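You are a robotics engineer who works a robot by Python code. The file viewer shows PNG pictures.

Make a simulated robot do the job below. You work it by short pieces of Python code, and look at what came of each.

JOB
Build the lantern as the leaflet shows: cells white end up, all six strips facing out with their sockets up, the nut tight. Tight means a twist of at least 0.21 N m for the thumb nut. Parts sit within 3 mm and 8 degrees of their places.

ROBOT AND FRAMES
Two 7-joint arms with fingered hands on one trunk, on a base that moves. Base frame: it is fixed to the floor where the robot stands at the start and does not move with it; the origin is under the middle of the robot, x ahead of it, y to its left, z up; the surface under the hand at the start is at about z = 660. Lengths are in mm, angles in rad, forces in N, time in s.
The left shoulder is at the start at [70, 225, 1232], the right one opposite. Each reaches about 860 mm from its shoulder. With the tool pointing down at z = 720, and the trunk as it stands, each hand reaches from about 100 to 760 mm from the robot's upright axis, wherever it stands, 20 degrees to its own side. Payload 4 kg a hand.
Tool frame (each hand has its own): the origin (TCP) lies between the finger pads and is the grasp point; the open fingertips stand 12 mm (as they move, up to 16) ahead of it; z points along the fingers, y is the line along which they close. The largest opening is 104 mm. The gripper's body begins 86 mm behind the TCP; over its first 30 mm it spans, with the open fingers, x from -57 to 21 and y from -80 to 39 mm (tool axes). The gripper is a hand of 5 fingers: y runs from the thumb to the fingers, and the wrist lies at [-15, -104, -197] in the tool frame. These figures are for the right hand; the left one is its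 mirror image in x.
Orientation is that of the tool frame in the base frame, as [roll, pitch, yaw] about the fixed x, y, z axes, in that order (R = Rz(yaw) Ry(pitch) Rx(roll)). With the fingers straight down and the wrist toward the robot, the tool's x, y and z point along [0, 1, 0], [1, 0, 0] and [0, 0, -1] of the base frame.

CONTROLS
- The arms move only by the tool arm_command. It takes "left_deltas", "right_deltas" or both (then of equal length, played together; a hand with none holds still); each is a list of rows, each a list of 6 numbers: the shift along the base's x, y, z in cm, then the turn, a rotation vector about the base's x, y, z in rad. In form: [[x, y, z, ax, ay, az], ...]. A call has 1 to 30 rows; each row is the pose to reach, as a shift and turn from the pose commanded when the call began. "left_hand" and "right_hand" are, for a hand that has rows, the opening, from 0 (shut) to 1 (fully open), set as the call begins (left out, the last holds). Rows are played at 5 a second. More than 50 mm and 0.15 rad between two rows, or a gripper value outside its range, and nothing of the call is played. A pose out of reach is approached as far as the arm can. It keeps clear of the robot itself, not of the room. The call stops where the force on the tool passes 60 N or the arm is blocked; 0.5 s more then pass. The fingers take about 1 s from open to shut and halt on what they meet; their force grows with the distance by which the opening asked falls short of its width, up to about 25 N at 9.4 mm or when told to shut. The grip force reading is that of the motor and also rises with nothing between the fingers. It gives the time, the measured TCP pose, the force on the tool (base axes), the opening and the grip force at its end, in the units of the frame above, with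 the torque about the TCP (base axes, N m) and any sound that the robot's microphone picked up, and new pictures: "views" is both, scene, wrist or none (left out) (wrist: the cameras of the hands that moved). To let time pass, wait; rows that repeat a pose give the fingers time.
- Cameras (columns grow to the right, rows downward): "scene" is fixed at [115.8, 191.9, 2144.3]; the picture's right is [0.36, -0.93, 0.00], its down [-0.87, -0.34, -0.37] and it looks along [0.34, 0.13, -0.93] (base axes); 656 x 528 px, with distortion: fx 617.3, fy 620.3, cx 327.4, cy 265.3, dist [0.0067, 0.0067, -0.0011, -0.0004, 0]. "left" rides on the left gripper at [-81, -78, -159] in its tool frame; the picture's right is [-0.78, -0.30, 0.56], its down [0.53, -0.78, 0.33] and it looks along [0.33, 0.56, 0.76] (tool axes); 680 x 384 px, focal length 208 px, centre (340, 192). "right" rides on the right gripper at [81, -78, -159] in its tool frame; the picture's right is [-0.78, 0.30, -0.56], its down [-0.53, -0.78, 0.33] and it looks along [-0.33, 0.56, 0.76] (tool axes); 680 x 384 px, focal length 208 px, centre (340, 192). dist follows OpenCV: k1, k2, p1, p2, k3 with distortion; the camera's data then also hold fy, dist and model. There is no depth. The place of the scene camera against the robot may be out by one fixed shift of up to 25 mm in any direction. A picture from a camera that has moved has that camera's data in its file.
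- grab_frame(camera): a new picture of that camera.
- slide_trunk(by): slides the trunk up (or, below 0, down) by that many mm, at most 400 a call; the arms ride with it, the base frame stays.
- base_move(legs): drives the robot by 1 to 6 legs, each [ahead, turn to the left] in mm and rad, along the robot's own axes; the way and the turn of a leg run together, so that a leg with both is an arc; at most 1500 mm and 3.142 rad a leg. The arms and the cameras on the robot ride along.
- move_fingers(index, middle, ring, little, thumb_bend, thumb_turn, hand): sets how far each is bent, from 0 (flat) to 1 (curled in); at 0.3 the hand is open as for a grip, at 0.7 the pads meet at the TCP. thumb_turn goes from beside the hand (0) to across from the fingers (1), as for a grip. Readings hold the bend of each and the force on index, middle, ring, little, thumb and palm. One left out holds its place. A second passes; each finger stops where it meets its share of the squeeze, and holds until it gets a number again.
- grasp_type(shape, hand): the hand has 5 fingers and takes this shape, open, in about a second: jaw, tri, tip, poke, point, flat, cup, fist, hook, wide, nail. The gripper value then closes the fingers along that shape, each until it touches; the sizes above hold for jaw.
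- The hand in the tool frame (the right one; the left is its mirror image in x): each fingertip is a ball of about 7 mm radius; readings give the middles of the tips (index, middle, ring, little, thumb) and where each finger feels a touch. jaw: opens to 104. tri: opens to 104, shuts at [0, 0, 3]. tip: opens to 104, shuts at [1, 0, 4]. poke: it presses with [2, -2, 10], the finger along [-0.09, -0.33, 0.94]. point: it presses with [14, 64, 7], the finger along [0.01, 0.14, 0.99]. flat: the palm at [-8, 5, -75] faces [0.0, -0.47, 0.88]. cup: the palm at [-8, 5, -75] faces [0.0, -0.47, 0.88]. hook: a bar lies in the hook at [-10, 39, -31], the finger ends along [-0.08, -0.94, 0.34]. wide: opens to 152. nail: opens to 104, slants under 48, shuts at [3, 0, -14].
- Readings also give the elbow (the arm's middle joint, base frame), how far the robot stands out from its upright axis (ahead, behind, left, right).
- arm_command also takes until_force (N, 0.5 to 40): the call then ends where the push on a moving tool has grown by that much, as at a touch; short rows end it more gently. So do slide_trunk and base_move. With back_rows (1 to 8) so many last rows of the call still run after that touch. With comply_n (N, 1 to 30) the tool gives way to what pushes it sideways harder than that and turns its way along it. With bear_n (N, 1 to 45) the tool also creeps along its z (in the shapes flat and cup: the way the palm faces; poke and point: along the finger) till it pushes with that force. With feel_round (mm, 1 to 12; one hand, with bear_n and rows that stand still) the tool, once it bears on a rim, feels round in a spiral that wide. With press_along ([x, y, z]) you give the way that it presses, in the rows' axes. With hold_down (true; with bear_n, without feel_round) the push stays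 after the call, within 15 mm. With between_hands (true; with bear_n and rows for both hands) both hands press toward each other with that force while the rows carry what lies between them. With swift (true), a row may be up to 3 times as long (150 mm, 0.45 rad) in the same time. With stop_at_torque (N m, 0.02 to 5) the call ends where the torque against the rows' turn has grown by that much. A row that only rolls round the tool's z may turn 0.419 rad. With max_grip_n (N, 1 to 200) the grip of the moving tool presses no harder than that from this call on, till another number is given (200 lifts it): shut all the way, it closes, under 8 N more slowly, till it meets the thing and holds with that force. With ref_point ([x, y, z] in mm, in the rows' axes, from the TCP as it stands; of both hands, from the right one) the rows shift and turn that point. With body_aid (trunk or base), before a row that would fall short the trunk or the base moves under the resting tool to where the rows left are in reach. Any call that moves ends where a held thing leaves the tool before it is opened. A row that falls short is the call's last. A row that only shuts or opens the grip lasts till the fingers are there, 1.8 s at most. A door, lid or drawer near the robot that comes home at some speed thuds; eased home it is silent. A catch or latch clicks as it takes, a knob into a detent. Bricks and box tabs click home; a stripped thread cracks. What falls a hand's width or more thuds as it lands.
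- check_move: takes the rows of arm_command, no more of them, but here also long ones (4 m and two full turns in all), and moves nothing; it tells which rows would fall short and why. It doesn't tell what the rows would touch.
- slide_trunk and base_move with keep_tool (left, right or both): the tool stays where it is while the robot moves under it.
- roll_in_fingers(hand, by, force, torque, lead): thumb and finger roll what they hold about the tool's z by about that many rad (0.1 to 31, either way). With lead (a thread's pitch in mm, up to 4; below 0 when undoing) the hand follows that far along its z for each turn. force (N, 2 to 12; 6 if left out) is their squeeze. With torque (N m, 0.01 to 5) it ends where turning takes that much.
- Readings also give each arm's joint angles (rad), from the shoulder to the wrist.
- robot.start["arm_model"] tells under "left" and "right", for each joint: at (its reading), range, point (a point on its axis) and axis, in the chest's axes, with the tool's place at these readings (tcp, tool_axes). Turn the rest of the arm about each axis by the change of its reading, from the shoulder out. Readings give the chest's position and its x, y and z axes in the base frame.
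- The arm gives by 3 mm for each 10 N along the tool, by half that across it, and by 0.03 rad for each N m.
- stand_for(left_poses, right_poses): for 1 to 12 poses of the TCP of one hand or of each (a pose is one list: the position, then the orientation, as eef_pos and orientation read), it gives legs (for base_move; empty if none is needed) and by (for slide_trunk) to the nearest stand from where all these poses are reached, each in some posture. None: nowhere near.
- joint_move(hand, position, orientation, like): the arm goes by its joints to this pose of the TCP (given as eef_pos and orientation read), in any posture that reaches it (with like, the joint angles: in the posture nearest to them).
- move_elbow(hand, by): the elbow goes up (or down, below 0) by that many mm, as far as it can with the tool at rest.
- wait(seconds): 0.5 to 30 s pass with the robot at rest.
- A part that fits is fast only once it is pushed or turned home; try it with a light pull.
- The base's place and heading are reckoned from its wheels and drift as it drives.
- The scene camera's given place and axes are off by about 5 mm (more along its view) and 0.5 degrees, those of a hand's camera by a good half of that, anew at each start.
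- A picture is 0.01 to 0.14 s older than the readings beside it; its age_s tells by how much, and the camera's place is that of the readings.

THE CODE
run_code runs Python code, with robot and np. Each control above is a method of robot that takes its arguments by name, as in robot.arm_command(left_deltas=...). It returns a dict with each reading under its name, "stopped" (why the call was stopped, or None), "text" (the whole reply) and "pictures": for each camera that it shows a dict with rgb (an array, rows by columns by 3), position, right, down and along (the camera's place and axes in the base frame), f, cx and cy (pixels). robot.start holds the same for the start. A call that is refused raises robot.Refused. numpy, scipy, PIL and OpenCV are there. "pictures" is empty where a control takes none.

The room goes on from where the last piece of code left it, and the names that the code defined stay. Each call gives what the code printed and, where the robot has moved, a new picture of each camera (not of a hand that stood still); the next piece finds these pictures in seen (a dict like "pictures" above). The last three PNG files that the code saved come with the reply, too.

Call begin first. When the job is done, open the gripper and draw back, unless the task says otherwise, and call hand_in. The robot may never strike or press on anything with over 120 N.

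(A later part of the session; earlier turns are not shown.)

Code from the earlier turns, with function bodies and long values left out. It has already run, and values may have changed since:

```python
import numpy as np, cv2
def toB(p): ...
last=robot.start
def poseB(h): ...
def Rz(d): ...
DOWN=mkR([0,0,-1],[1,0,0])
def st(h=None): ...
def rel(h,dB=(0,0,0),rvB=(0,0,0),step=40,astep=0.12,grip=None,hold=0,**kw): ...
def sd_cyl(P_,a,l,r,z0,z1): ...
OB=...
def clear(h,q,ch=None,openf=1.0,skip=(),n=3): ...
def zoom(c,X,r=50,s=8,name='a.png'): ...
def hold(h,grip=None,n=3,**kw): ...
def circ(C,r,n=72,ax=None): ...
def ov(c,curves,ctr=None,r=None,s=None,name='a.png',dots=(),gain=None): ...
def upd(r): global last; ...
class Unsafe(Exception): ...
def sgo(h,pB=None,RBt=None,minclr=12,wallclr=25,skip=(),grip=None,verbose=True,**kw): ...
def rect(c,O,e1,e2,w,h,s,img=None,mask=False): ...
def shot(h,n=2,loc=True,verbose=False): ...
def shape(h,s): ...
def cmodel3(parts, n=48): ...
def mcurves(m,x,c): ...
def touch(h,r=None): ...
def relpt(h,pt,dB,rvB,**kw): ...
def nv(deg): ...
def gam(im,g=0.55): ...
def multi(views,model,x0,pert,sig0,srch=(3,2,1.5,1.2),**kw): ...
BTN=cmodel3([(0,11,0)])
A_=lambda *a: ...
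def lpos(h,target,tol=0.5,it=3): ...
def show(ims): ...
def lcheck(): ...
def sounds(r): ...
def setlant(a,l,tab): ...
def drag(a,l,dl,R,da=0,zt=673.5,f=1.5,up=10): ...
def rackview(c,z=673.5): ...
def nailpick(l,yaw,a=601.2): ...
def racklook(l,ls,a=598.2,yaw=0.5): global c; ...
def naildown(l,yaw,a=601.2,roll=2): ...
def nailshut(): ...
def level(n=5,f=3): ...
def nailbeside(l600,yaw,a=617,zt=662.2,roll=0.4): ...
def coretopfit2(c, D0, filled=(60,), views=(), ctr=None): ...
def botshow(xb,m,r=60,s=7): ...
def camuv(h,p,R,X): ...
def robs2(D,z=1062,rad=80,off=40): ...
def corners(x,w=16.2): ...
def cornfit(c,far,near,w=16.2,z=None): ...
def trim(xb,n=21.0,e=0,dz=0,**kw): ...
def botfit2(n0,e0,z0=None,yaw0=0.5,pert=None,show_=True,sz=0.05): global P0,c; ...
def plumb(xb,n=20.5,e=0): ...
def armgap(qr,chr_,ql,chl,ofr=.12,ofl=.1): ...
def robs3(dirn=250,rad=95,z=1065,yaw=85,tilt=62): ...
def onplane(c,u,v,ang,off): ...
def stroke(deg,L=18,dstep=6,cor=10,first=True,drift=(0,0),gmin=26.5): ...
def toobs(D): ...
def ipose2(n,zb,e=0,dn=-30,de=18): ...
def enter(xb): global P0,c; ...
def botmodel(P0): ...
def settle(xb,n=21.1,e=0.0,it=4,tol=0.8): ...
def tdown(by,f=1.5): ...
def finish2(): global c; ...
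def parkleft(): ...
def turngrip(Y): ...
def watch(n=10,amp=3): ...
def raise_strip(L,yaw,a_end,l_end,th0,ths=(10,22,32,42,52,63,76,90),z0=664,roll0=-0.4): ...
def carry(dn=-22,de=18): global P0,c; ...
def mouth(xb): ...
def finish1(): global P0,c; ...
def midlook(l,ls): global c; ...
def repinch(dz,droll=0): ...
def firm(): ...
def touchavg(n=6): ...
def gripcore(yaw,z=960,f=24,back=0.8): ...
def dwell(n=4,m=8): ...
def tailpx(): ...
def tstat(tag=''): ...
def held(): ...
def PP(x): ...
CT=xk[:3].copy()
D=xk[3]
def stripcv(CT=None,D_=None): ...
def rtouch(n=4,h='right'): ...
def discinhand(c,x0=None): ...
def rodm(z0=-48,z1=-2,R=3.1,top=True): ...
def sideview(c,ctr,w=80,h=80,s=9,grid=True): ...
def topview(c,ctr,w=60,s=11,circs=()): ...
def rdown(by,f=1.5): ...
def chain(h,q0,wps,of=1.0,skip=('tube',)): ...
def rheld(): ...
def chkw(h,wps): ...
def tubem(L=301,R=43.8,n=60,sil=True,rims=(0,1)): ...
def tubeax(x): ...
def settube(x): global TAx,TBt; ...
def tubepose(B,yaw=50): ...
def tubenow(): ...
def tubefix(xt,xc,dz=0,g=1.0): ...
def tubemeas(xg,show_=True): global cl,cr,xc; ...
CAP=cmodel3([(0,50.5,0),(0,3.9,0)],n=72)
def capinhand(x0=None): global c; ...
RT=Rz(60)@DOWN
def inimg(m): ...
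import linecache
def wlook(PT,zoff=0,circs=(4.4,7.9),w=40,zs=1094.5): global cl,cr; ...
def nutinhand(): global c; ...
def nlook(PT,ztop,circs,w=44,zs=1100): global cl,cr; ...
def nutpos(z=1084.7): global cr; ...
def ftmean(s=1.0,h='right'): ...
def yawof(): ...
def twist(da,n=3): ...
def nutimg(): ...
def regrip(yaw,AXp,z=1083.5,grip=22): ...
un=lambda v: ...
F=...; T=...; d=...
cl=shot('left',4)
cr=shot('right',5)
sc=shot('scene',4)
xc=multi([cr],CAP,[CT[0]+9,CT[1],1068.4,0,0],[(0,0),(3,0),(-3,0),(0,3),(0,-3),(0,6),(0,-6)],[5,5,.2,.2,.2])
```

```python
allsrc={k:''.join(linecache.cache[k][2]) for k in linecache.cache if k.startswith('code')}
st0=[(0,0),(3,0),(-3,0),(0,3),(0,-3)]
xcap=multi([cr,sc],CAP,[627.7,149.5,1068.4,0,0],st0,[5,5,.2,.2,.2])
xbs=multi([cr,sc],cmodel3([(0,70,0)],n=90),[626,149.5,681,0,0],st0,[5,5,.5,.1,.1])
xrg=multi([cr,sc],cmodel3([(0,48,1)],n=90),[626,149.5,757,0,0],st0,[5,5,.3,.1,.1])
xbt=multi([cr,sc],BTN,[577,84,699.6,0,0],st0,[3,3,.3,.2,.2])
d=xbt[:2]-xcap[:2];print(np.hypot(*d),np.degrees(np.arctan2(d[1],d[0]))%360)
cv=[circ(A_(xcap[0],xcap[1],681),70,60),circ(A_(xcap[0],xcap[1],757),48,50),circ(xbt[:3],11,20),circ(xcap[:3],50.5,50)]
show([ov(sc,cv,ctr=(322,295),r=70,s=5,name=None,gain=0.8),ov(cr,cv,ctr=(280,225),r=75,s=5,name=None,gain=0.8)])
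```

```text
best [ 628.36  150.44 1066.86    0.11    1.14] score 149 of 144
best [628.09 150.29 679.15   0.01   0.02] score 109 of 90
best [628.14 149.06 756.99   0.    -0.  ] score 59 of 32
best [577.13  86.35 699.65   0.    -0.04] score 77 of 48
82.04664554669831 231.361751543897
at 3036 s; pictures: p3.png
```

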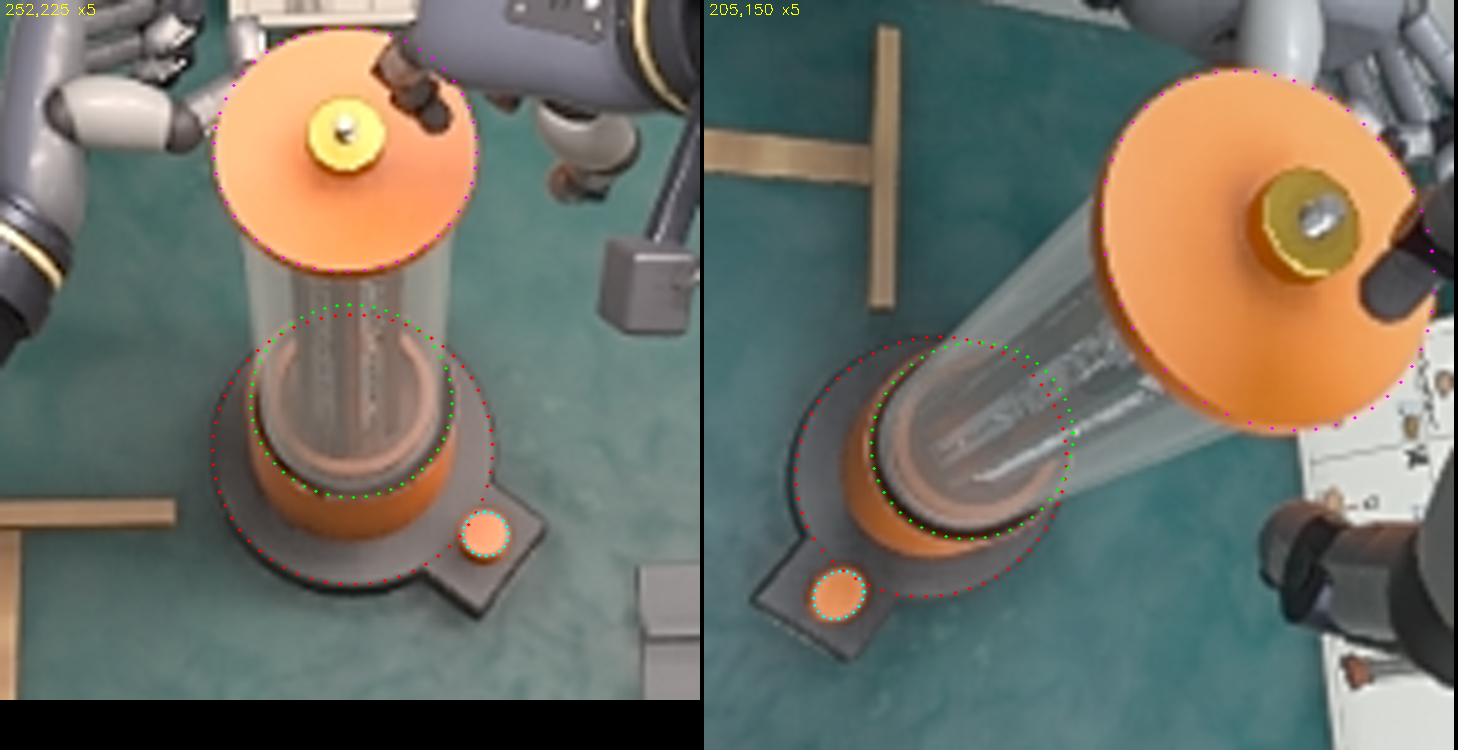

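```python
CT_old=CT.copy()
CT=np.array([627.0,150.2,1004.5]);D=D-6.4;setlant(CT[0]+0.7,CT[1],231.4)
OB['core']=lambda P_:sd_cyl(P_,CT[0]+1,CT[1],44,754,1060)
OB['capl']=lambda P_:sd_cyl(P_,CT[0]+1,CT[1],51,1058,1068.5)
print(clear('left',last['left_joint angles'],openf=.22)[:3])
shape('right','tri')
for g in(0.42,0.28,0.2,0.42):
    hold('right',g,n=4,max_grip_n=10);print(g,last['right_finger_gap'],last['right_fingertips'])
hits=sorted([k for k,s_ in allsrc.items() if "'tri'" in s_],key=lambda k:int(k[4:]));print(hits)
```

```text
[(23, 'core', 30), (37, 'capl', 30), (60, 'rod', 30)]
0.42 44.5 [[8.4, 29.1, 3.7], [-8.7, 28.9, 4.3], [-24.6, -6.7, -54.9], [-35.9, -8.4, -60.9], [-0.1, -29.8, 2.8]]
0.28 27.6 [[9.3, 21.7, 3.6], [-8.8, 22.3, 4.0], [-24.6, -6.7, -54.9], [-35.7, -7.6, -61.8], [0.1, -22.9, 3.7]]
0.2 22.6 [[9.1, 17.4, 4.4], [-9.2, 17.4, 3.0], [-24.6, -6.7, -54.9], [-36.1, -7.9, -61.1], [0.3, -18.0, 3.5]]
0.42 44.8 [[8.8, 29.1, 3.8], [-9.3, 28.7, 3.9], [-24.6, -6.7, -54.9], [-36.1, -7.9, -61.1], [-0.5, -30.4, 3.7]]
['code77', 'code78', 'code188', 'code436']
at 3044 s; pictures: scene, right
```

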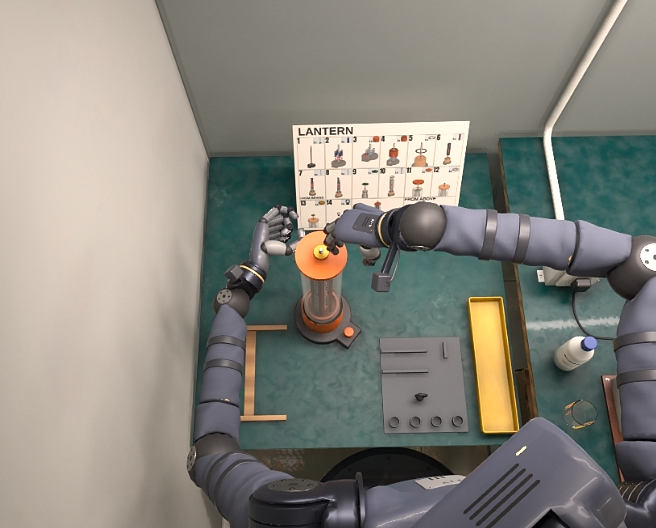

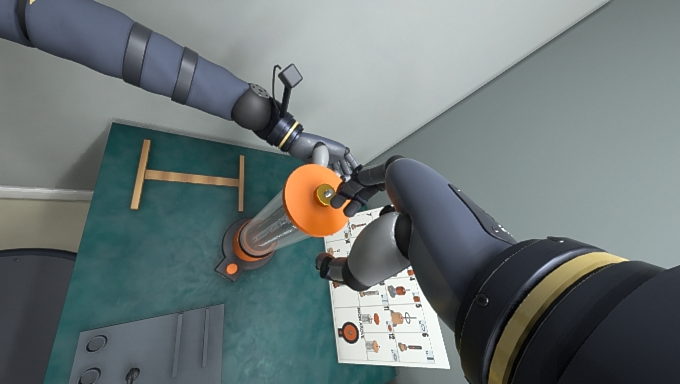

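```python
NAx=np.array([0.0,0.3,3.6]);AX=A_(627.1,150.6,1079.6)
Rn=Rz(85)@DOWN;tg=AX-Rn@NAx
sgo('right',tg+[0,0,36],Rn,step=12,astep=0.06,skip=('rod',),minclr=8,until_force=4)
print(armgap(last['right_joint angles'],None,last['left_joint angles'],None,ofr=.42,ofl=.2))
lpos('right',tg+[0,0,24],tol=0.8,it=2)
x=nutpos()
```

```text
right [ 626.2  148.8 1119.7] elb [ 476. -224. 1319.] [(40, 'capl', 13), (48, 'core', 13)]
(90, (np.int64(13), np.int64(30)))
best [ 627.26  150.06 1084.7     0.     -0.  ] score 34 of 48
nut in tool [-1.   0.7 22. ]
at 3048 s; pictures: scene, right, p4.png
```

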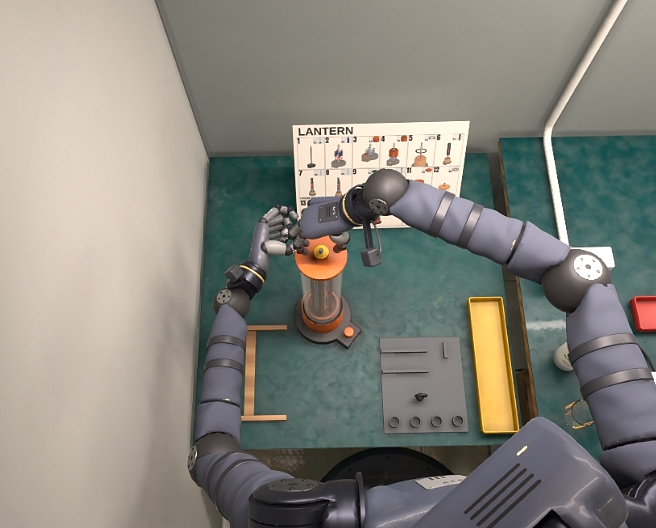

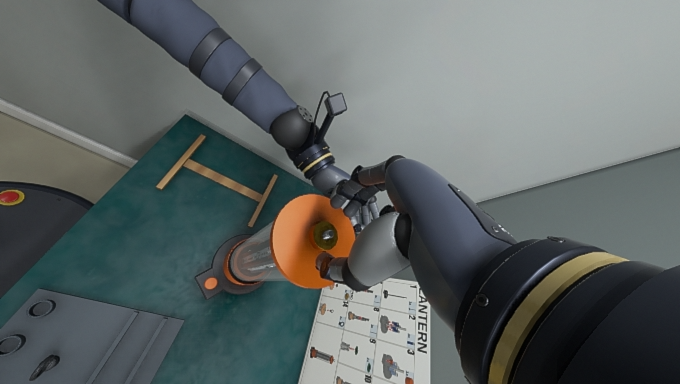

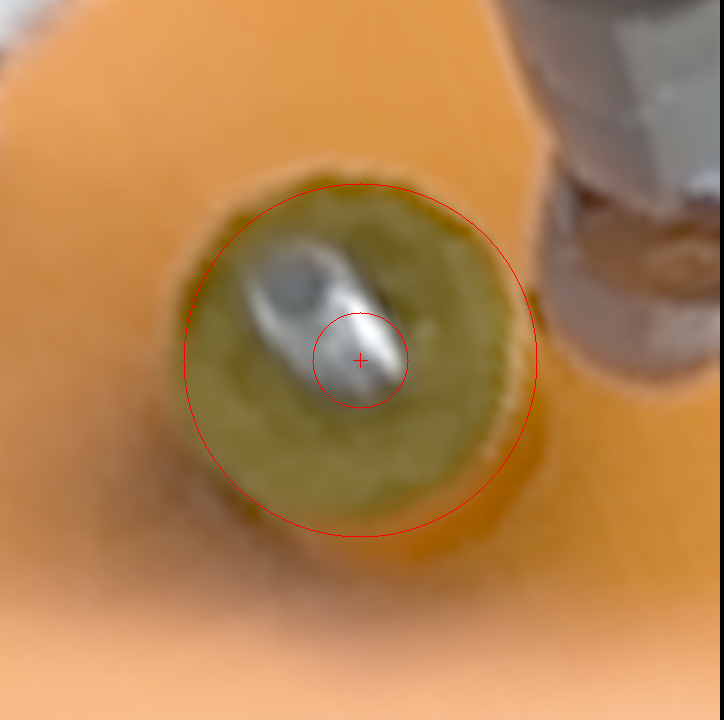

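```python
rel('right',[0.8,0,0],hold=1)
r=rdown(23.5,3);touch('right');print(lcheck())
x=nutpos()
r=hold('right',0.0,n=8,max_grip_n=9);rtouch(3);print(last['right_fingertips'])
F,T=ftmean(1);print(F.round(2),T.round(2),poseB('right')[0].round(1))
```

```text
None [-0.2 -0.5  1. ] [ 626.6  150.9 1083.2]
[] gap 44.8 ff [0.1, 0.1, 0.1, 0.1, 0.0, 0.0] tips [8.8, 29.1, 3.8] [-0.5, -30.4, 3.7]
[ 249.7   346.81 1054.4 ]
best [ 627.3  150.  1084.7    0.     0. ] score 34 of 48
nut in tool [-0.6  0.1 -1.4]
[[6.3, 13.1, 4.1], [-5.0, 14.1, 4.2], [0.8, -14.1, 3.3]] 23.4 6.5 [2.7, 3.0, 0.0, 0.0, 5.5, 0.1]
[[8.8, 16.2, 4.8], [-8.5, 17.3, 4.0], [-25.1, -5.0, -64.5], [-36.8, -5.3, -70.2], [-0.4, -20.3, 3.2]]
[0.13 0.22 0.76] [ 0.02  0.01 -0.02] [ 626.8  151.1 1083.1]
at 3056 s; pictures: scene, right, p5.png
```

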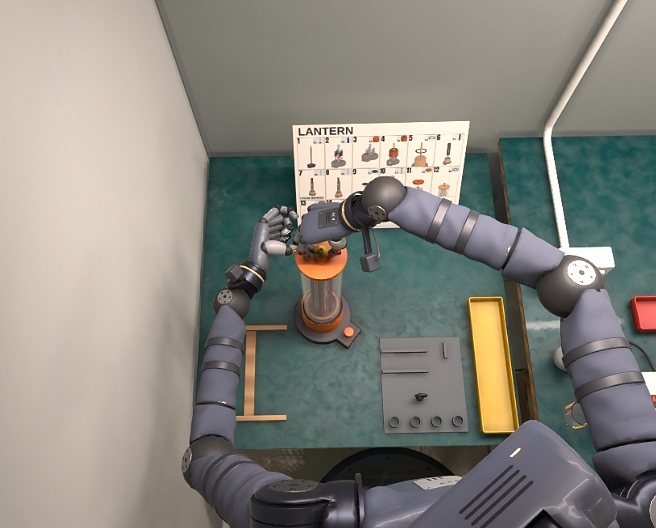

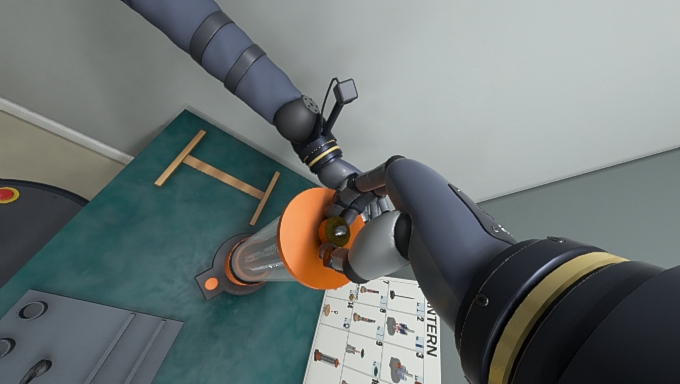

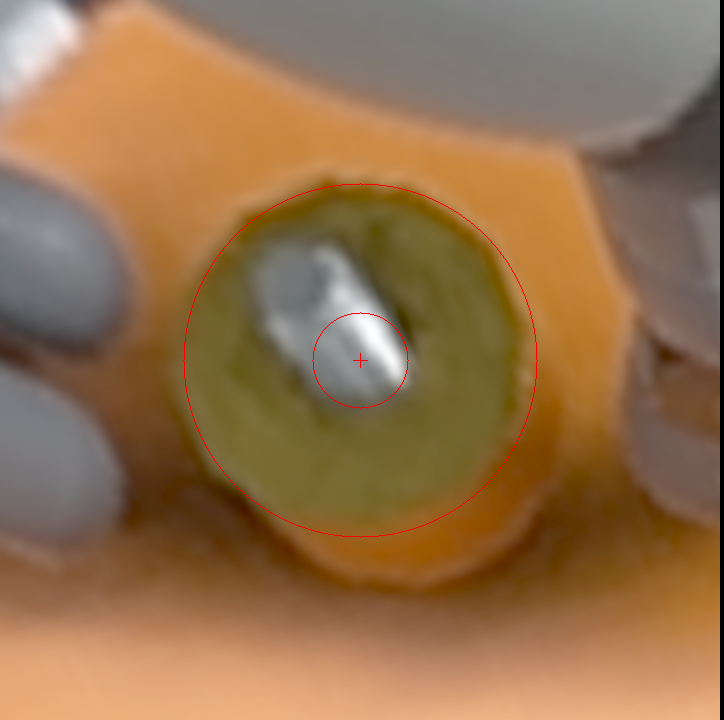

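```python
NAx=np.array([0.3,0.2,3.7])
r=hold('right',0.0,n=5,max_grip_n=20);rtouch(2);TP0=np.array(last['right_fingertips'])
F,T=ftmean(1);print(F.round(2),T.round(2))
def twist(da,n=3,lat=(0,0,0)):
    p,R=poseB('right');r=relpt('right',p+R@NAx,lat,[0,0,da],astep=0.02,hold=1,until_force=4)
    sounds(r);F,T=ftmean(n/2);p,R=poseB('right')
    Tn=T-np.cross(R@NAx/1000,F);TP=np.array(last['right_fingertips'])
    print('yaw %.1f'%yawof(),'F',F.round(1),'Tz %.3f'%(Tn[2]),TP[[0,1,4],:2].round(1).tolist(),np.array(last['right_finger forces'])[[0,1,4]],last['right_finger_gap'],(r['stopped'] or '')[:30]);return Tn[2],F,np.abs(TP-TP0)[[0,1,4],:2].max()
def stroke2(n,da=-0.06,tmax=0.27):
    F=np.zeros(3)
    for k in range(n):
        lat=np.r_[np.clip(F[:2]*0.2,-.6,.6),0] if np.linalg.norm(F[:2])>1 else np.zeros(3)
        t,F,sl=twist(da,4,lat)
        if t>tmax or np.linalg.norm(F[:2])>3.2 or sl>3.0:break
    return t
stroke2(6)
```

```text
[[6.2, 13.2, 4.4], [-5.1, 14.2, 4.0], [1.2, -14.2, 3.0]] 21.4 14.3 [6.5, 7.5, 0.0, 0.0, 12.9, 0.0]
[0.66 0.39 0.56] [-0.01  0.03  0.02]
yaw 81.8 F [-1.7  1.6  0. ] Tz 0.113 [[8.5, 16.1], [-8.8, 17.4], [-0.2, -18.7]] [12.   8.  17.8] 20.1 
yaw 78.3 F [0.2 0.2 0.7] Tz 0.163 [[8.4, 15.9], [-8.8, 17.4], [-0.8, -19.1]] [11.8  7.6 19.6] 19.8 
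yaw 75.0 F [0.2 0.8 0.6] Tz 0.213 [[8.4, 16.4], [-8.8, 17.4], [-1.3, -18.5]] [12.5  8.2 20.9] 19.8 
yaw 71.9 F [0.2 0.2 0.6] Tz 0.208 [[8.4, 16.4], [-8.8, 17.4], [-0.5, -18.9]] [12.2  7.5 19.6] 19.6 
yaw 68.3 F [ 2.3 -0.2  1.1] Tz 0.196 [[8.4, 16.4], [-9.1, 16.1], [-0.5, -18.9]] [12.2  8.2 20.2] 19.3 
yaw 64.6 F [ 2.3 -0.2  1.1] Tz 0.206 [[8.5, 16.7], [-9.2, 17.2], [-1.3, -19.0]] [12.   8.7 19.8] 19.1
at 3079 s; pictures: scene, right
```

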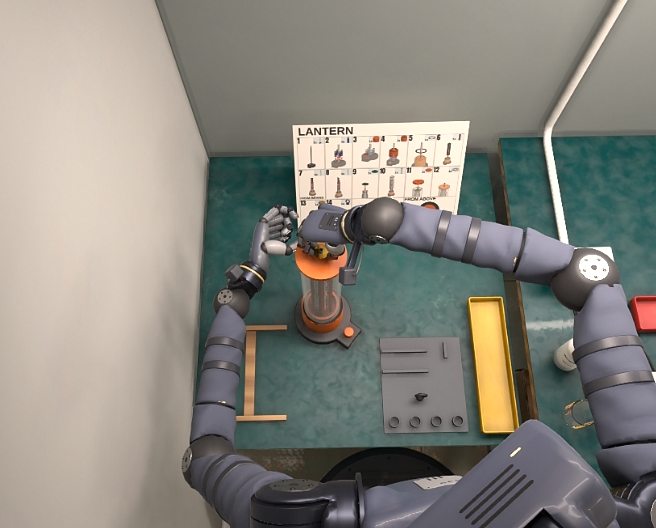

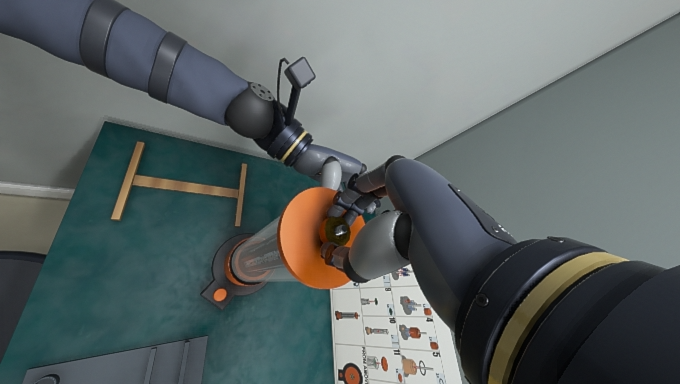

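```python
p,R=poseB('right');relpt('right',p+R@NAx,[0.5,0,0],[0,0,0],hold=1)
ims=[nutimg()]
stroke2(6);ims.append(nutimg());show(ims)
```

```text
yaw 61.3 F [ 0.5 -0.7  0.4] Tz 0.230 [[8.7, 17.1], [-9.8, 16.0], [-0.1, -19.5]] [12.3  6.7 19.8] 19.2 
  >> stopped in row 4 (right hand): the force on the tool changed by as much as was asked; the commanded pose now lies on the row's line, as far along as the tool got
yaw 59.5 F [ 0.9 -1.4  0.8] Tz 0.165 [[6.9, 16.1], [-8.8, 15.9], [-0.1, -19.5]] [12.6  9.  20.6] 19.5 stopped in row 4 (right hand):
at 3086 s; pictures: scene, right, p6.png
```

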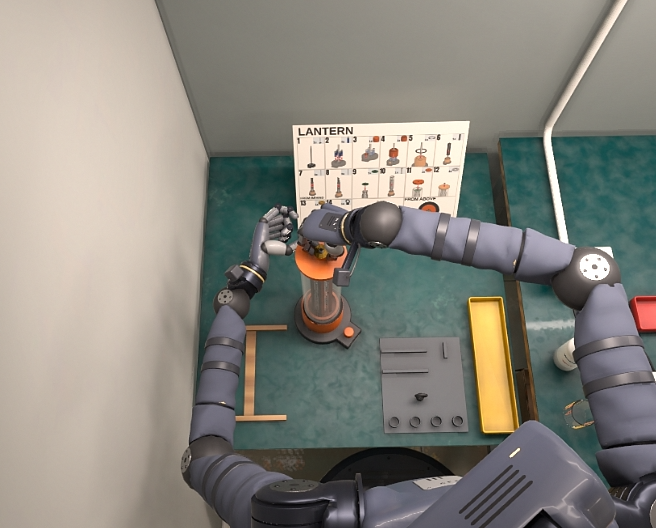

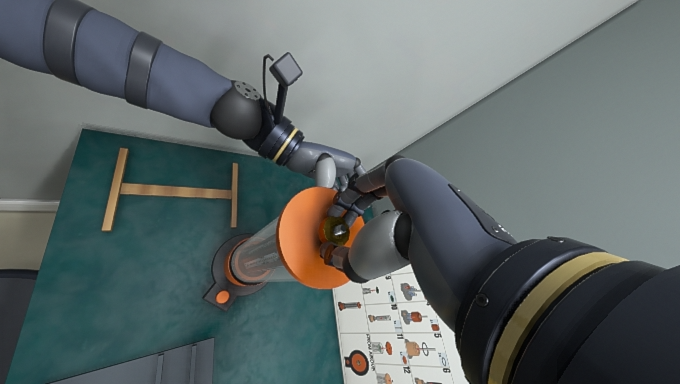

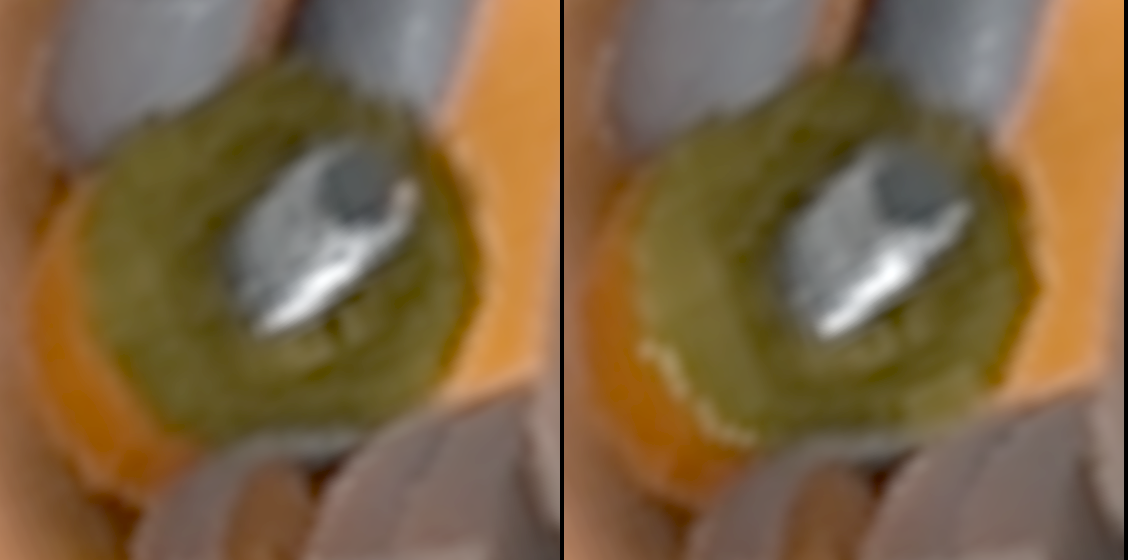

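```python
TP0=np.array(last['right_fingertips']);TP0[[0,1,4],:2]=[[8.2,16.3],[-9,16.5],[-0.4,-19.2]]
stroke2(5);st('right')
```

```text
yaw 56.1 F [ 0.3 -1.   0.1] Tz 0.152 [[8.5, 16.1], [-9.2, 15.6], [0.2, -18.5]] [11.8  8.6 19.4] 18.2 
yaw 53.0 F [ 1.5 -2.4  1. ] Tz 0.230 [[8.2, 15.5], [-9.9, 16.0], [0.1, -19.3]] [12.7  8.3 20.9] 18.2 
  >> stopped in row 4 (right hand): the force on the tool changed by as much as was asked; the commanded pose now lies on the row's line, as far along as the tool got
yaw 49.4 F [-2.3  2.2  0.7] Tz -0.138 [[9.1, 14.0], [-8.3, 16.4], [2.8, -17.6]] [ 6.4 12.9 21.1] 19.1 stopped in row 4 (right hand):
right B [ 625.86  152.3  1081.6 ] z [-0.002, 0.005, -1.0] y [0.651, 0.759, 0.003] F [-3.66  1.62  0.9 ] T [0.02, 0.02, -0.18] gap 19.1 gf 20.4 ff [6.4, 12.9, 0.1, 0.0, 21.1, 0.0] elb [ 477.1  -232.23 1315.4 ] q [1.55, -0.03, -1.69, 1.32, 1.22, -0.89, 0.63]
at 3095 s; pictures: scene, right
```

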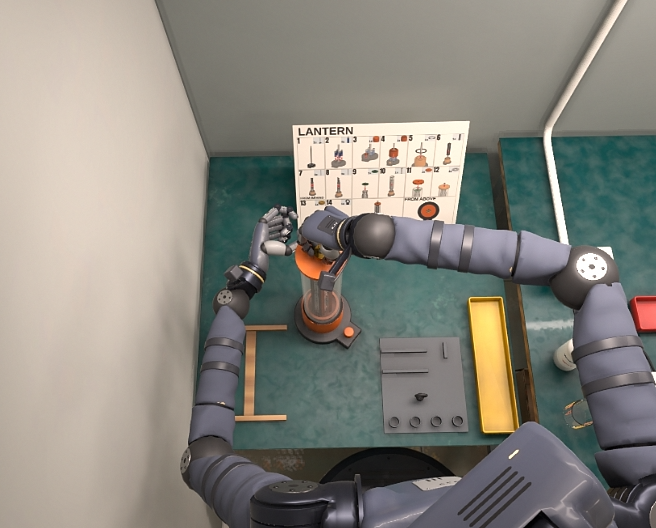

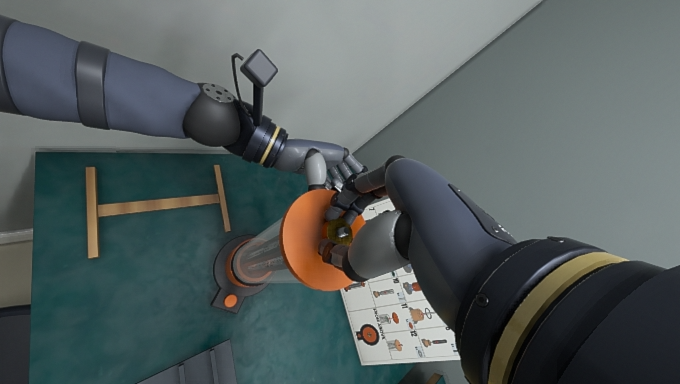

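```python
r=hold('right',0.0,n=3,max_grip_n=8);F,T=ftmean(0.5);print(F.round(1),T.round(2));touch('right')
r=hold('right',0.42,n=5);sounds(r);F,T=ftmean(0.5);print(F.round(1),T.round(2));touch('right')
x=nutpos();cl=shot('left',3)
show([sideview(cl,A_(CT[0],CT[1],1075),w=90,h=60,s=10)])
```

```text
[-3.6  2.7  0.6] [-0.01  0.04 -0.09]
['right_touch: [[7.4, 9.8, 2.9], [-7.2, 13.7, 3.4], -, -, [-1.3, -14.6, 2.6]]'] gap 20.9 ff [2.0, 6.4, 0.1, 0.1, 8.5, 0.1] tips [9.0, 15.8, 3.2] [0.2, -19.2, 2.8]
[-0.2 -0.1 -0.4] [-0.01 -0.02  0.02]
[] gap 43.4 ff [0.1, 0.0, 0.0, 0.1, 0.0, 0.1] tips [7.6, 28.0, 3.6] [-0.5, -29.5, 2.9]
best [ 627.3  150.  1084.7    0.     0. ] score 31 of 48
nut in tool [-0.7 -0.4 -1.7]
e dir [-0.98 -0.21  0.  ] cam [ 593.2  304.7 1090.9] 4
at 3100 s; pictures: scene, right, p0.png, p1.png
```

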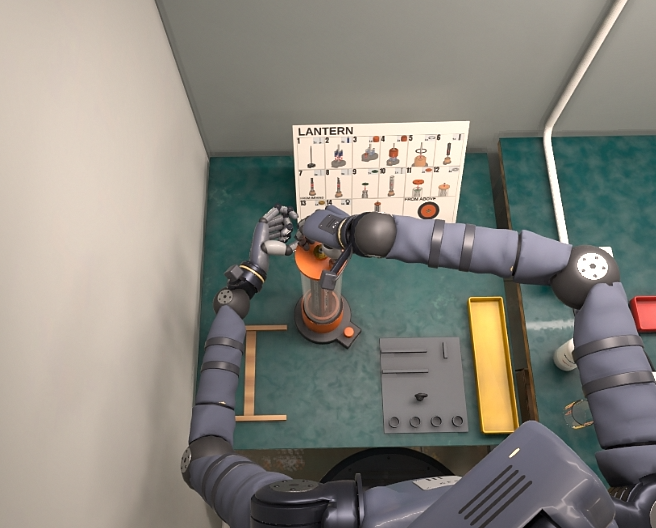

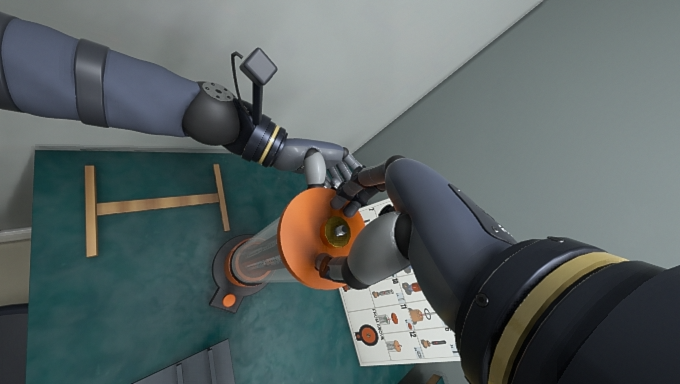

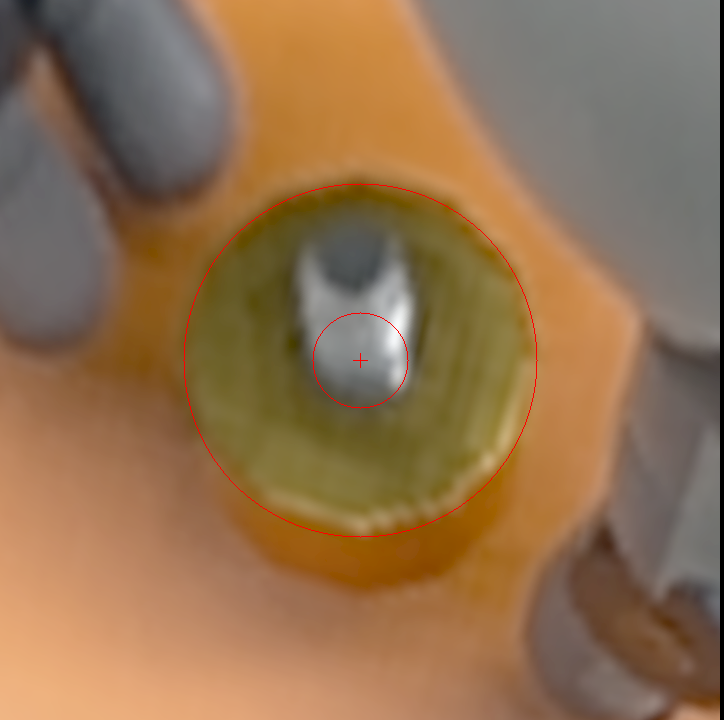

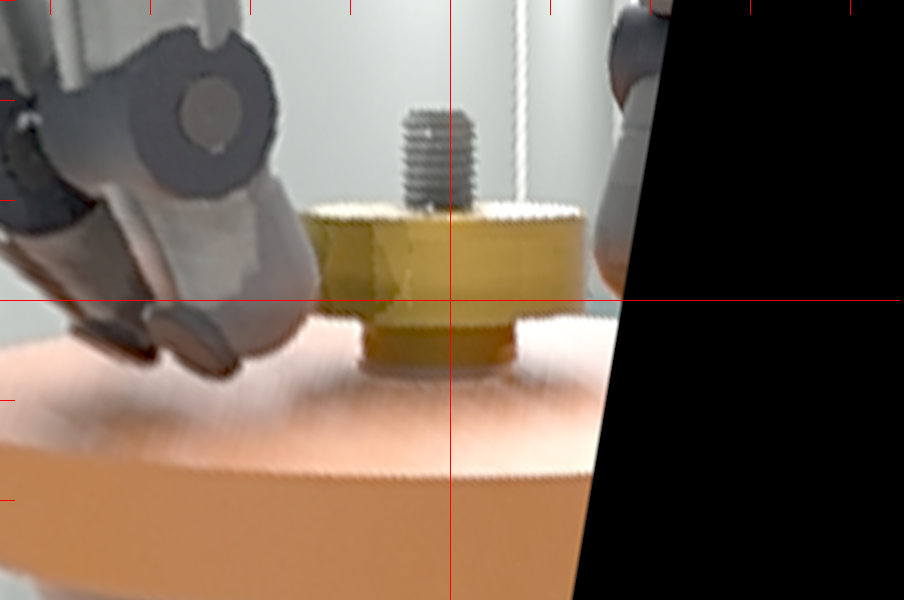

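```python
def qstroke(y0=85,ang=0.36,tq=0.30,grip=22):
    Rn=Rz(y0)@DOWN;tg=A_(626.8,151.1,1083.0)
    sgo('right',tg,Rn,step=5,astep=0.08,skip=('rod','capl','core'),until_force=4,verbose=False)
    lpos('right',tg,tol=0.6,it=2)
    a0=nutang()
    hold('right',0.0,n=7,max_grip_n=9);F,T=ftmean(0.5);touch('right');print('light',F.round(1),T.round(2))
    if np.linalg.norm(F[:2])>2 or min(np.array(last['right_finger forces'])[[0,1]])<1.2:
        hold('right',0.42,n=4);raise Unsafe('uneven')
    r=hold('right',0.0,n=5,max_grip_n=grip);T0=toB(r['right_wrist_torque'])[2];print('T0',T0,r['right_finger forces'])
    p,R=poseB('right');r=relpt('right',p+R@NAx,[0,0,0],[0,0,-ang],astep=0.036,stop_at_torque=tq);sounds(r)
    Ts=[toB(r['right_wrist_torque'])[2]];Fs=[toB(r['right_ft_force'])]
    for k in range(2):
        r=upd(robot.wait(seconds=0.5));Ts.append(toB(r['right_wrist_torque'])[2]);Fs.append(toB(r['right_ft_force']))
    print('yaw %.1f'%yawof(),'Tz',np.round(Ts,2),'F',np.round(Fs,1).tolist());touch('right')
    hold('right',0.42,n=4);a1=nutang();print('nut corner angle',a0,a1)
def nutang():
    c=shot('right',4,loc=False);p,R=c['tool']
    x=multi([c],cmodel3([(0,14.6,0)],n=48),[p[0],p[1],1084.3,0,0],[(0,0),(1,0),(-1,0),(0,1),(0,-1)],[2,2,.1,.1,.1],srch=(2,1.5))
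    NIM.append(topview(c,x[:3],w=40,s=12));return x[:2].round(1)
NIM=[]
qstroke()
show(NIM)
```

```text
best [ 626.88  150.26 1084.3     0.      0.  ] score 20 of 48
['right_touch: [[4.9, 10.9, 4.1], [-6.3, 12.3, 4.5], -, -, [0.0, -14.8, 3.5]]'] gap 19.2 ff [3.9, 6.1, 0.1, 0.0, 9.2, 0.0] tips [9.2, 14.9, 4.1] [0.8, -19.7, 3.3]
light [-1.   0.7 -0.1] [-0.   -0.01  0.05]
T0 0.04 [9.7, 12.4, 0.0, 0.1, 20.9, 0.1]
yaw 64.9 Tz [0.27 0.22 0.21] F [[-1.1, 0.2, -0.1], [-0.7, -0.5, -0.4], [-2.6, -0.2, -0.4]]
['right_touch: [[5.8, 10.0, 3.9], [-9.4, 12.9, 2.5], -, -, [1.7, -15.0, 3.1]]'] gap 16.6 ff [10.8, 11.8, 0.0, 0.1, 20.7, 0.1] tips [8.7, 13.4, 3.4] [1.6, -19.7, 1.9]
best [ 627.22  150.19 1084.3     0.      0.  ] score 21 of 48
nut corner angle [626.9 150.3] [627.2 150.2]
at 3112 s; pictures: scene, right, p2.png
```

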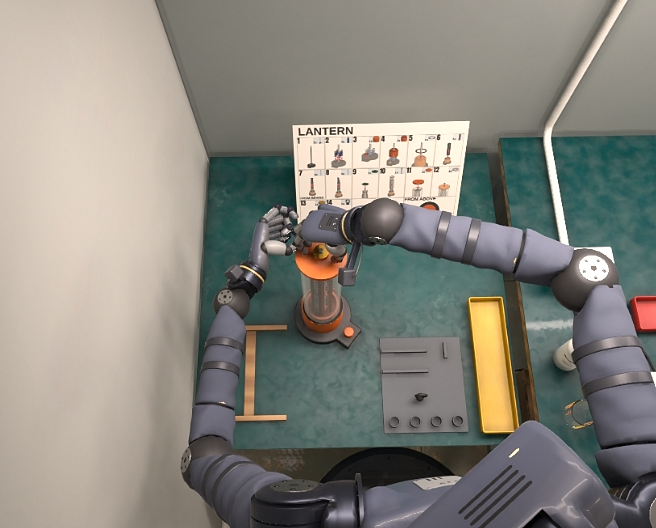

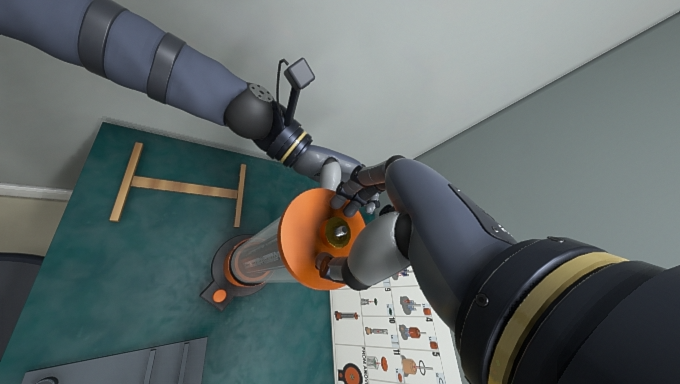

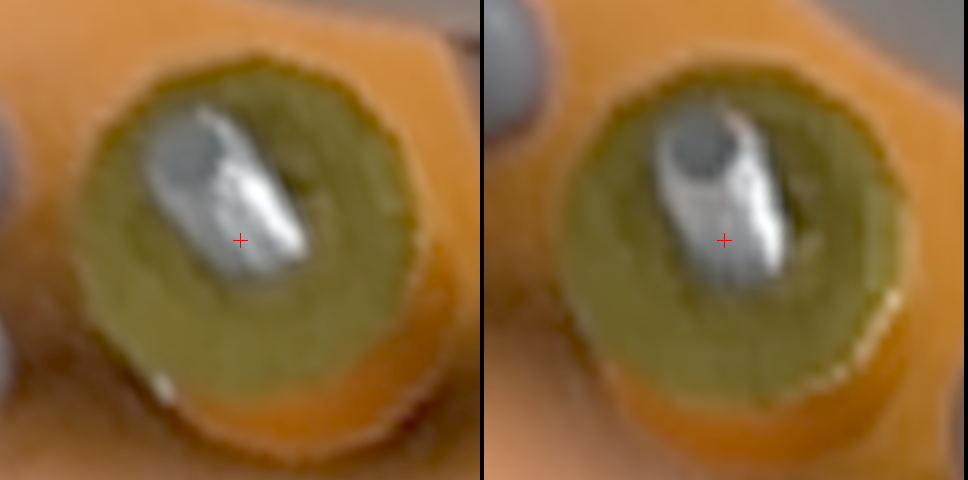

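```python
NIM=[]
qstroke(ang=0.38,tq=0.32,grip=24)
show(NIM)
```

```text
best [ 626.72  149.34 1084.3     0.      0.  ] score 25 of 48
['right_touch: [[6.5, 11.8, 4.2], [-7.0, 11.9, 3.5], -, -, [-2.6, -15.6, 2.4]]'] gap 22.5 ff [2.4, 3.3, 0.1, 0.0, 5.1, 0.0] tips [7.9, 16.1, 3.9] [0.8, -21.6, 2.9]
light [-0.8  0.2 -0.2] [ 0.02  0.03 -0.01]
T0 -0.04 [9.4, 11.4, 0.1, 0.0, 20.4, 0.0]
yaw 63.8 Tz [0.25 0.21 0.15] F [[-3.7, 2.0, 0.3], [-2.6, 2.1, -0.6], [-0.6, 3.4, 0.0]]
['right_touch: [[5.5, 8.8, 3.8], [-8.3, 11.9, 3.3], -, -, [1.8, -13.9, 3.2]]'] gap 16.6 ff [11.4, 15.7, 0.0, 0.0, 21.7, 0.0] tips [8.3, 12.5, 4.3] [3.9, -18.0, 3.4]
best [ 628.37  151.34 1084.3     0.      0.  ] score 27 of 48
nut corner angle [626.7 149.3] [628.4 151.3]
at 3125 s; pictures: scene, p3.png
```

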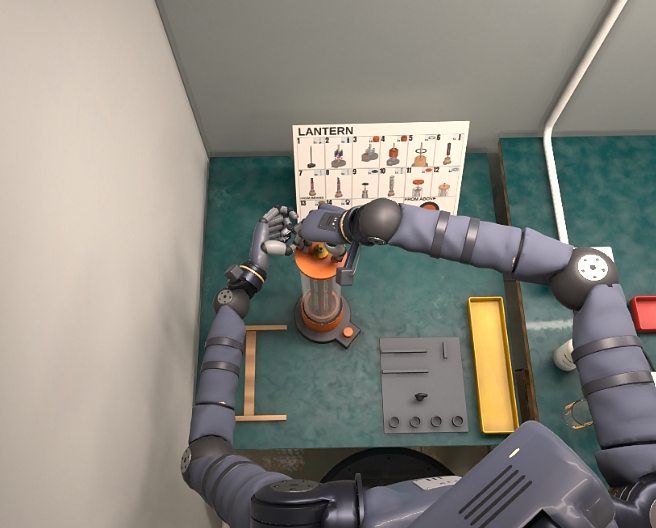

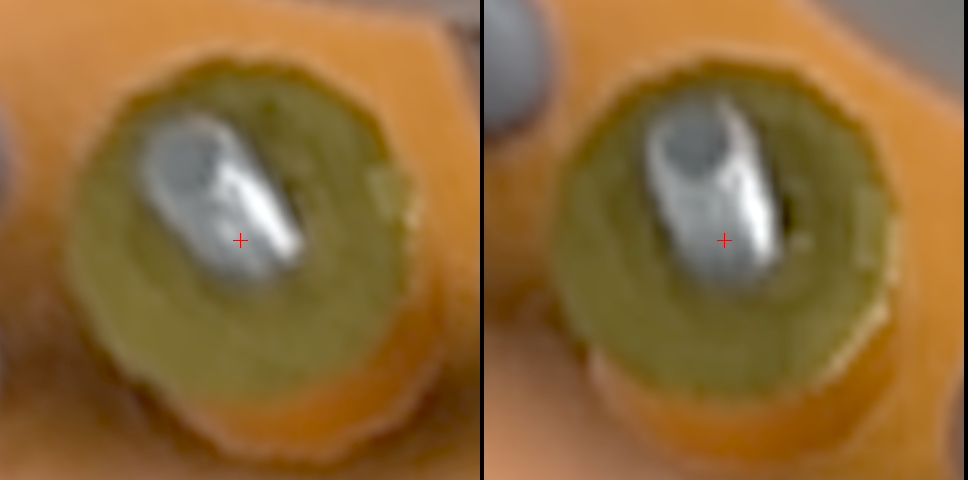

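```python
def nutfit(n=8,z=1084.3,guess=None):
    c=shot('right',n,loc=False);p,R=c['tool'];g=p if guess is None else guess
    s=10;w=50;ctr=A_(g[0],g[1],z)
    im=rect(c,ctr+[w/2,w/2,0],A_(0,-1,0),A_(-1,0,0),w,w,s).astype(np.float32)
    ch=cv2.GaussianBlur(im[...,0],(0,0),2)
    cp=toB(c['position']);far=np.degrees(np.arctan2(ctr[1]-cp[1],ctr[0]-cp[0]))
    cx=np.zeros(2)
    for it in range(3):
        th=np.radians(np.arange(far-85,far+86,1.5));rs=np.arange(12.0,17.5,0.05);P=[]
        for t in th:
            a=cx[0]+rs*np.cos(t);l=cx[1]+rs*np.sin(t)
            v=cv2.remap(ch,((w/2-l)*s-.5).astype(np.float32)[None],((w/2-a)*s-.5).astype(np.float32)[None],cv2.INTER_LINEAR)[0]
            d=np.gradient(cv2.GaussianBlur(v[None],(0,0),4)[0]);k=d.argmax()
            if d[k]>1.2:P.append([a[k],l[k]])
        P=np.array(P)
        from scipy.optimize import least_squares
        best=None
        for ph in range(0,30,5):
            def res(x):
                q=P-x[:2];t=np.degrees(np.arctan2(q[:,1],q[:,0]));return np.hypot(*q.T)-x[2]/np.cos(np.radians((t-x[3])%30-15))
            o=least_squares(lambda x:np.r_[res(x),3*(x[2]-14.2)],[cx[0],cx[1],14.2,ph],loss='soft_l1',f_scale=0.15)
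            if best is None or o.cost<best.cost:best=o
        cx=best.x[:2]
    X=ctr+[cx[0],cx[1],0];print('nut',X[:2].round(1),'tool',(R.T@(X-p)).round(1),'r %.1f corner %.1f cost %.2f n %d'%(best.x[2],best.x[3]%30,best.cost,len(P)))
    out=gam(im.astype(np.uint8)).copy()
    pts=np.array([cx+best.x[2]/np.cos(np.radians(15))*nv(best.x[3]+30*k)[:2] for k in range(12)])
    for q in pts:cv2.circle(out,(int((w/2-q[1])*s),int((w/2-q[0])*s)),2,(0,0,255),-1)
    NIM.append(out);return X,best.x[3]%30
NIM=[]
X,ph=nutfit()
Rn=Rz(85)@DOWN;tg=A_(627.9,152.0,1083.0)
sgo('right',tg,Rn,step=5,astep=0.08,skip=('rod','capl','core'),until_force=4,verbose=False);lpos('right',tg,tol=0.6,it=2)
X,ph=nutfit();show(NIM)
```

```text
nut [629.1 151.2] tool [-1.6  0.7 -0.3] r 14.2 corner 5.3 cost 0.21 n 91
nut [628.9 149.4] tool [-1.8 -1.7 -2.5] r 14.2 corner 5.6 cost 0.26 n 79
at 3128 s; pictures: scene, right, p4.png
```

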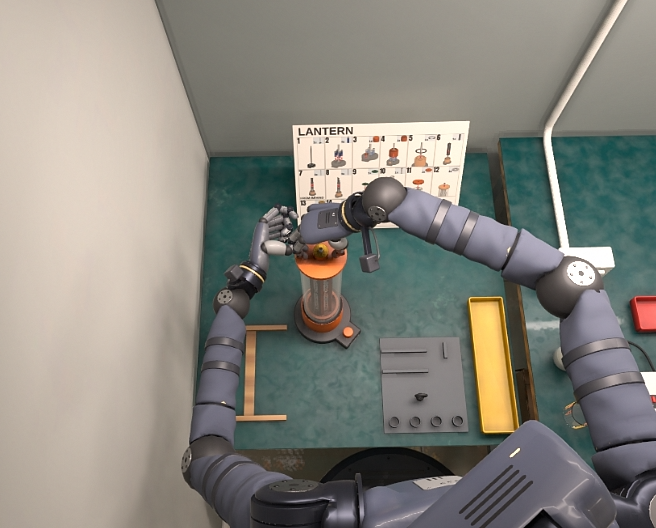

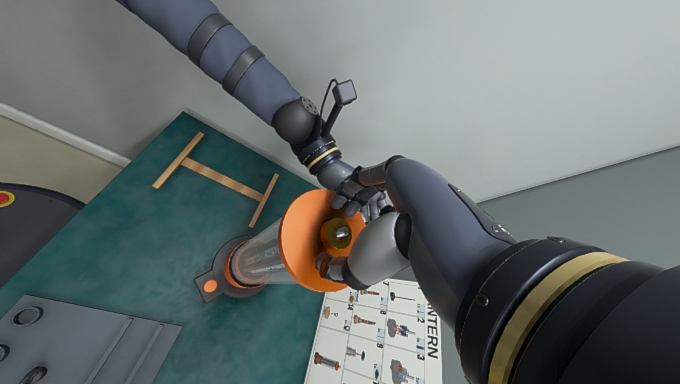

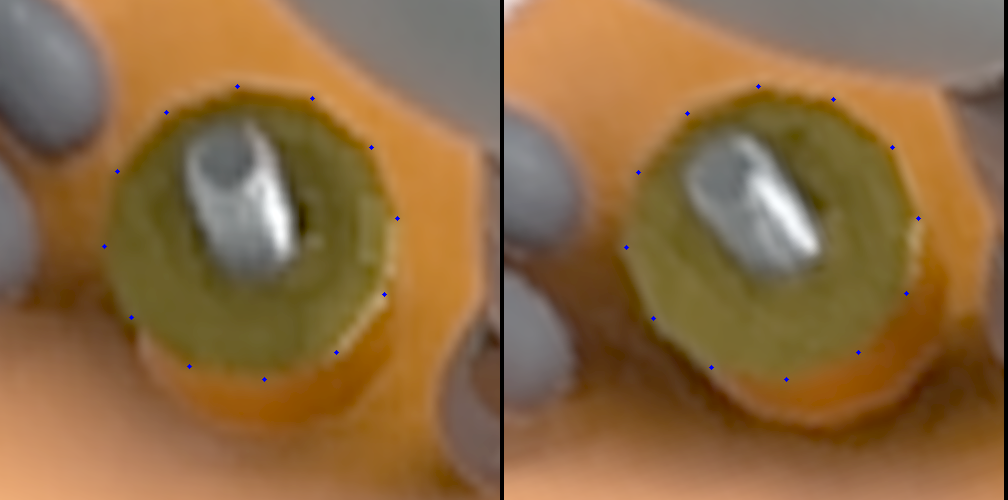

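```python
rel('right',[2.0,-1.1,0.3],hold=2,until_force=3)
NIM=[];X,ph0=nutfit()
def qstroke2(ang=0.36,tq=0.33,grip=200,astep=0.06):
    hold('right',0.0,n=7,max_grip_n=9);F,T=ftmean(0.5);rtouch(2);print('light',F.round(1),T.round(2),last['right_fingertips'])
    if np.linalg.norm(F[:2])>2 or min(np.array(last['right_finger forces'])[[0,1]])<1.2:
        hold('right',0.42,n=4);raise Unsafe('uneven')
    r=hold('right',0.0,n=5,max_grip_n=grip);T0=toB(r['right_wrist_torque'])[2];print('T0',T0,r['right_finger forces'],toB(r['right_ft_force']).round(1))
    p,R=poseB('right');r=relpt('right',p+R@NAx,[0,0,0],[0,0,-ang],astep=astep,stop_at_torque=tq);sounds(r)
    print('yaw %.1f'%yawof(),'T',toB(r['right_wrist_torque']).round(2),'F',toB(r['right_ft_force']).round(1));touch('right')
    r=hold('right',0.42,n=4);sounds(r)
qstroke2()
X,ph1=nutfit();print('turned',(ph0-ph1+15)%30-15);show(NIM)
```

```text
nut [628.6 150.5] tool [-0.1 -0.3 -2.4] r 14.2 corner 5.5 cost 0.22 n 76
[[7.8, 12.1, 3.5], [-5.6, 12.4, 4.4], [1.2, -15.1, 3.0]] 21.2 8.8 [4.2, 4.2, 0.0, 0.0, 8.2, 0.0]
light [0.2 0.1 0. ] [ 0.06 -0.    0.  ] [[8.7, 15.7, 4.6], [-7.9, 17.7, 4.2], [-25.8, -4.5, -65.6], [-37.3, -5.8, -71.4], [-1.1, -20.5, 3.8]]
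T0 0.02 [11.8, 14.2, 0.0, 0.1, 22.6, 0.0] [ 2.  -0.3  0. ]
yaw 64.9 T [ 0.03 -0.03  0.13] F [-1.7  1.6 -0.9]
['right_touch: [[6.9, 10.8, 3.0], [-8.0, 12.8, 3.4], -, -, [-0.2, -13.1, 3.4]]'] gap 17.3 ff [7.7, 15.2, 0.1, 0.0, 21.7, 0.0] tips [8.9, 13.1, 2.5] [0.6, -18.0, 3.5]
nut [628.5 150.9] tool [ 0.3  0.5 -2.7] r 14.3 corner 4.1 cost 0.32 n 87
turned 1.3622385153837016
at 3138 s; pictures: scene, right, p5.png
```

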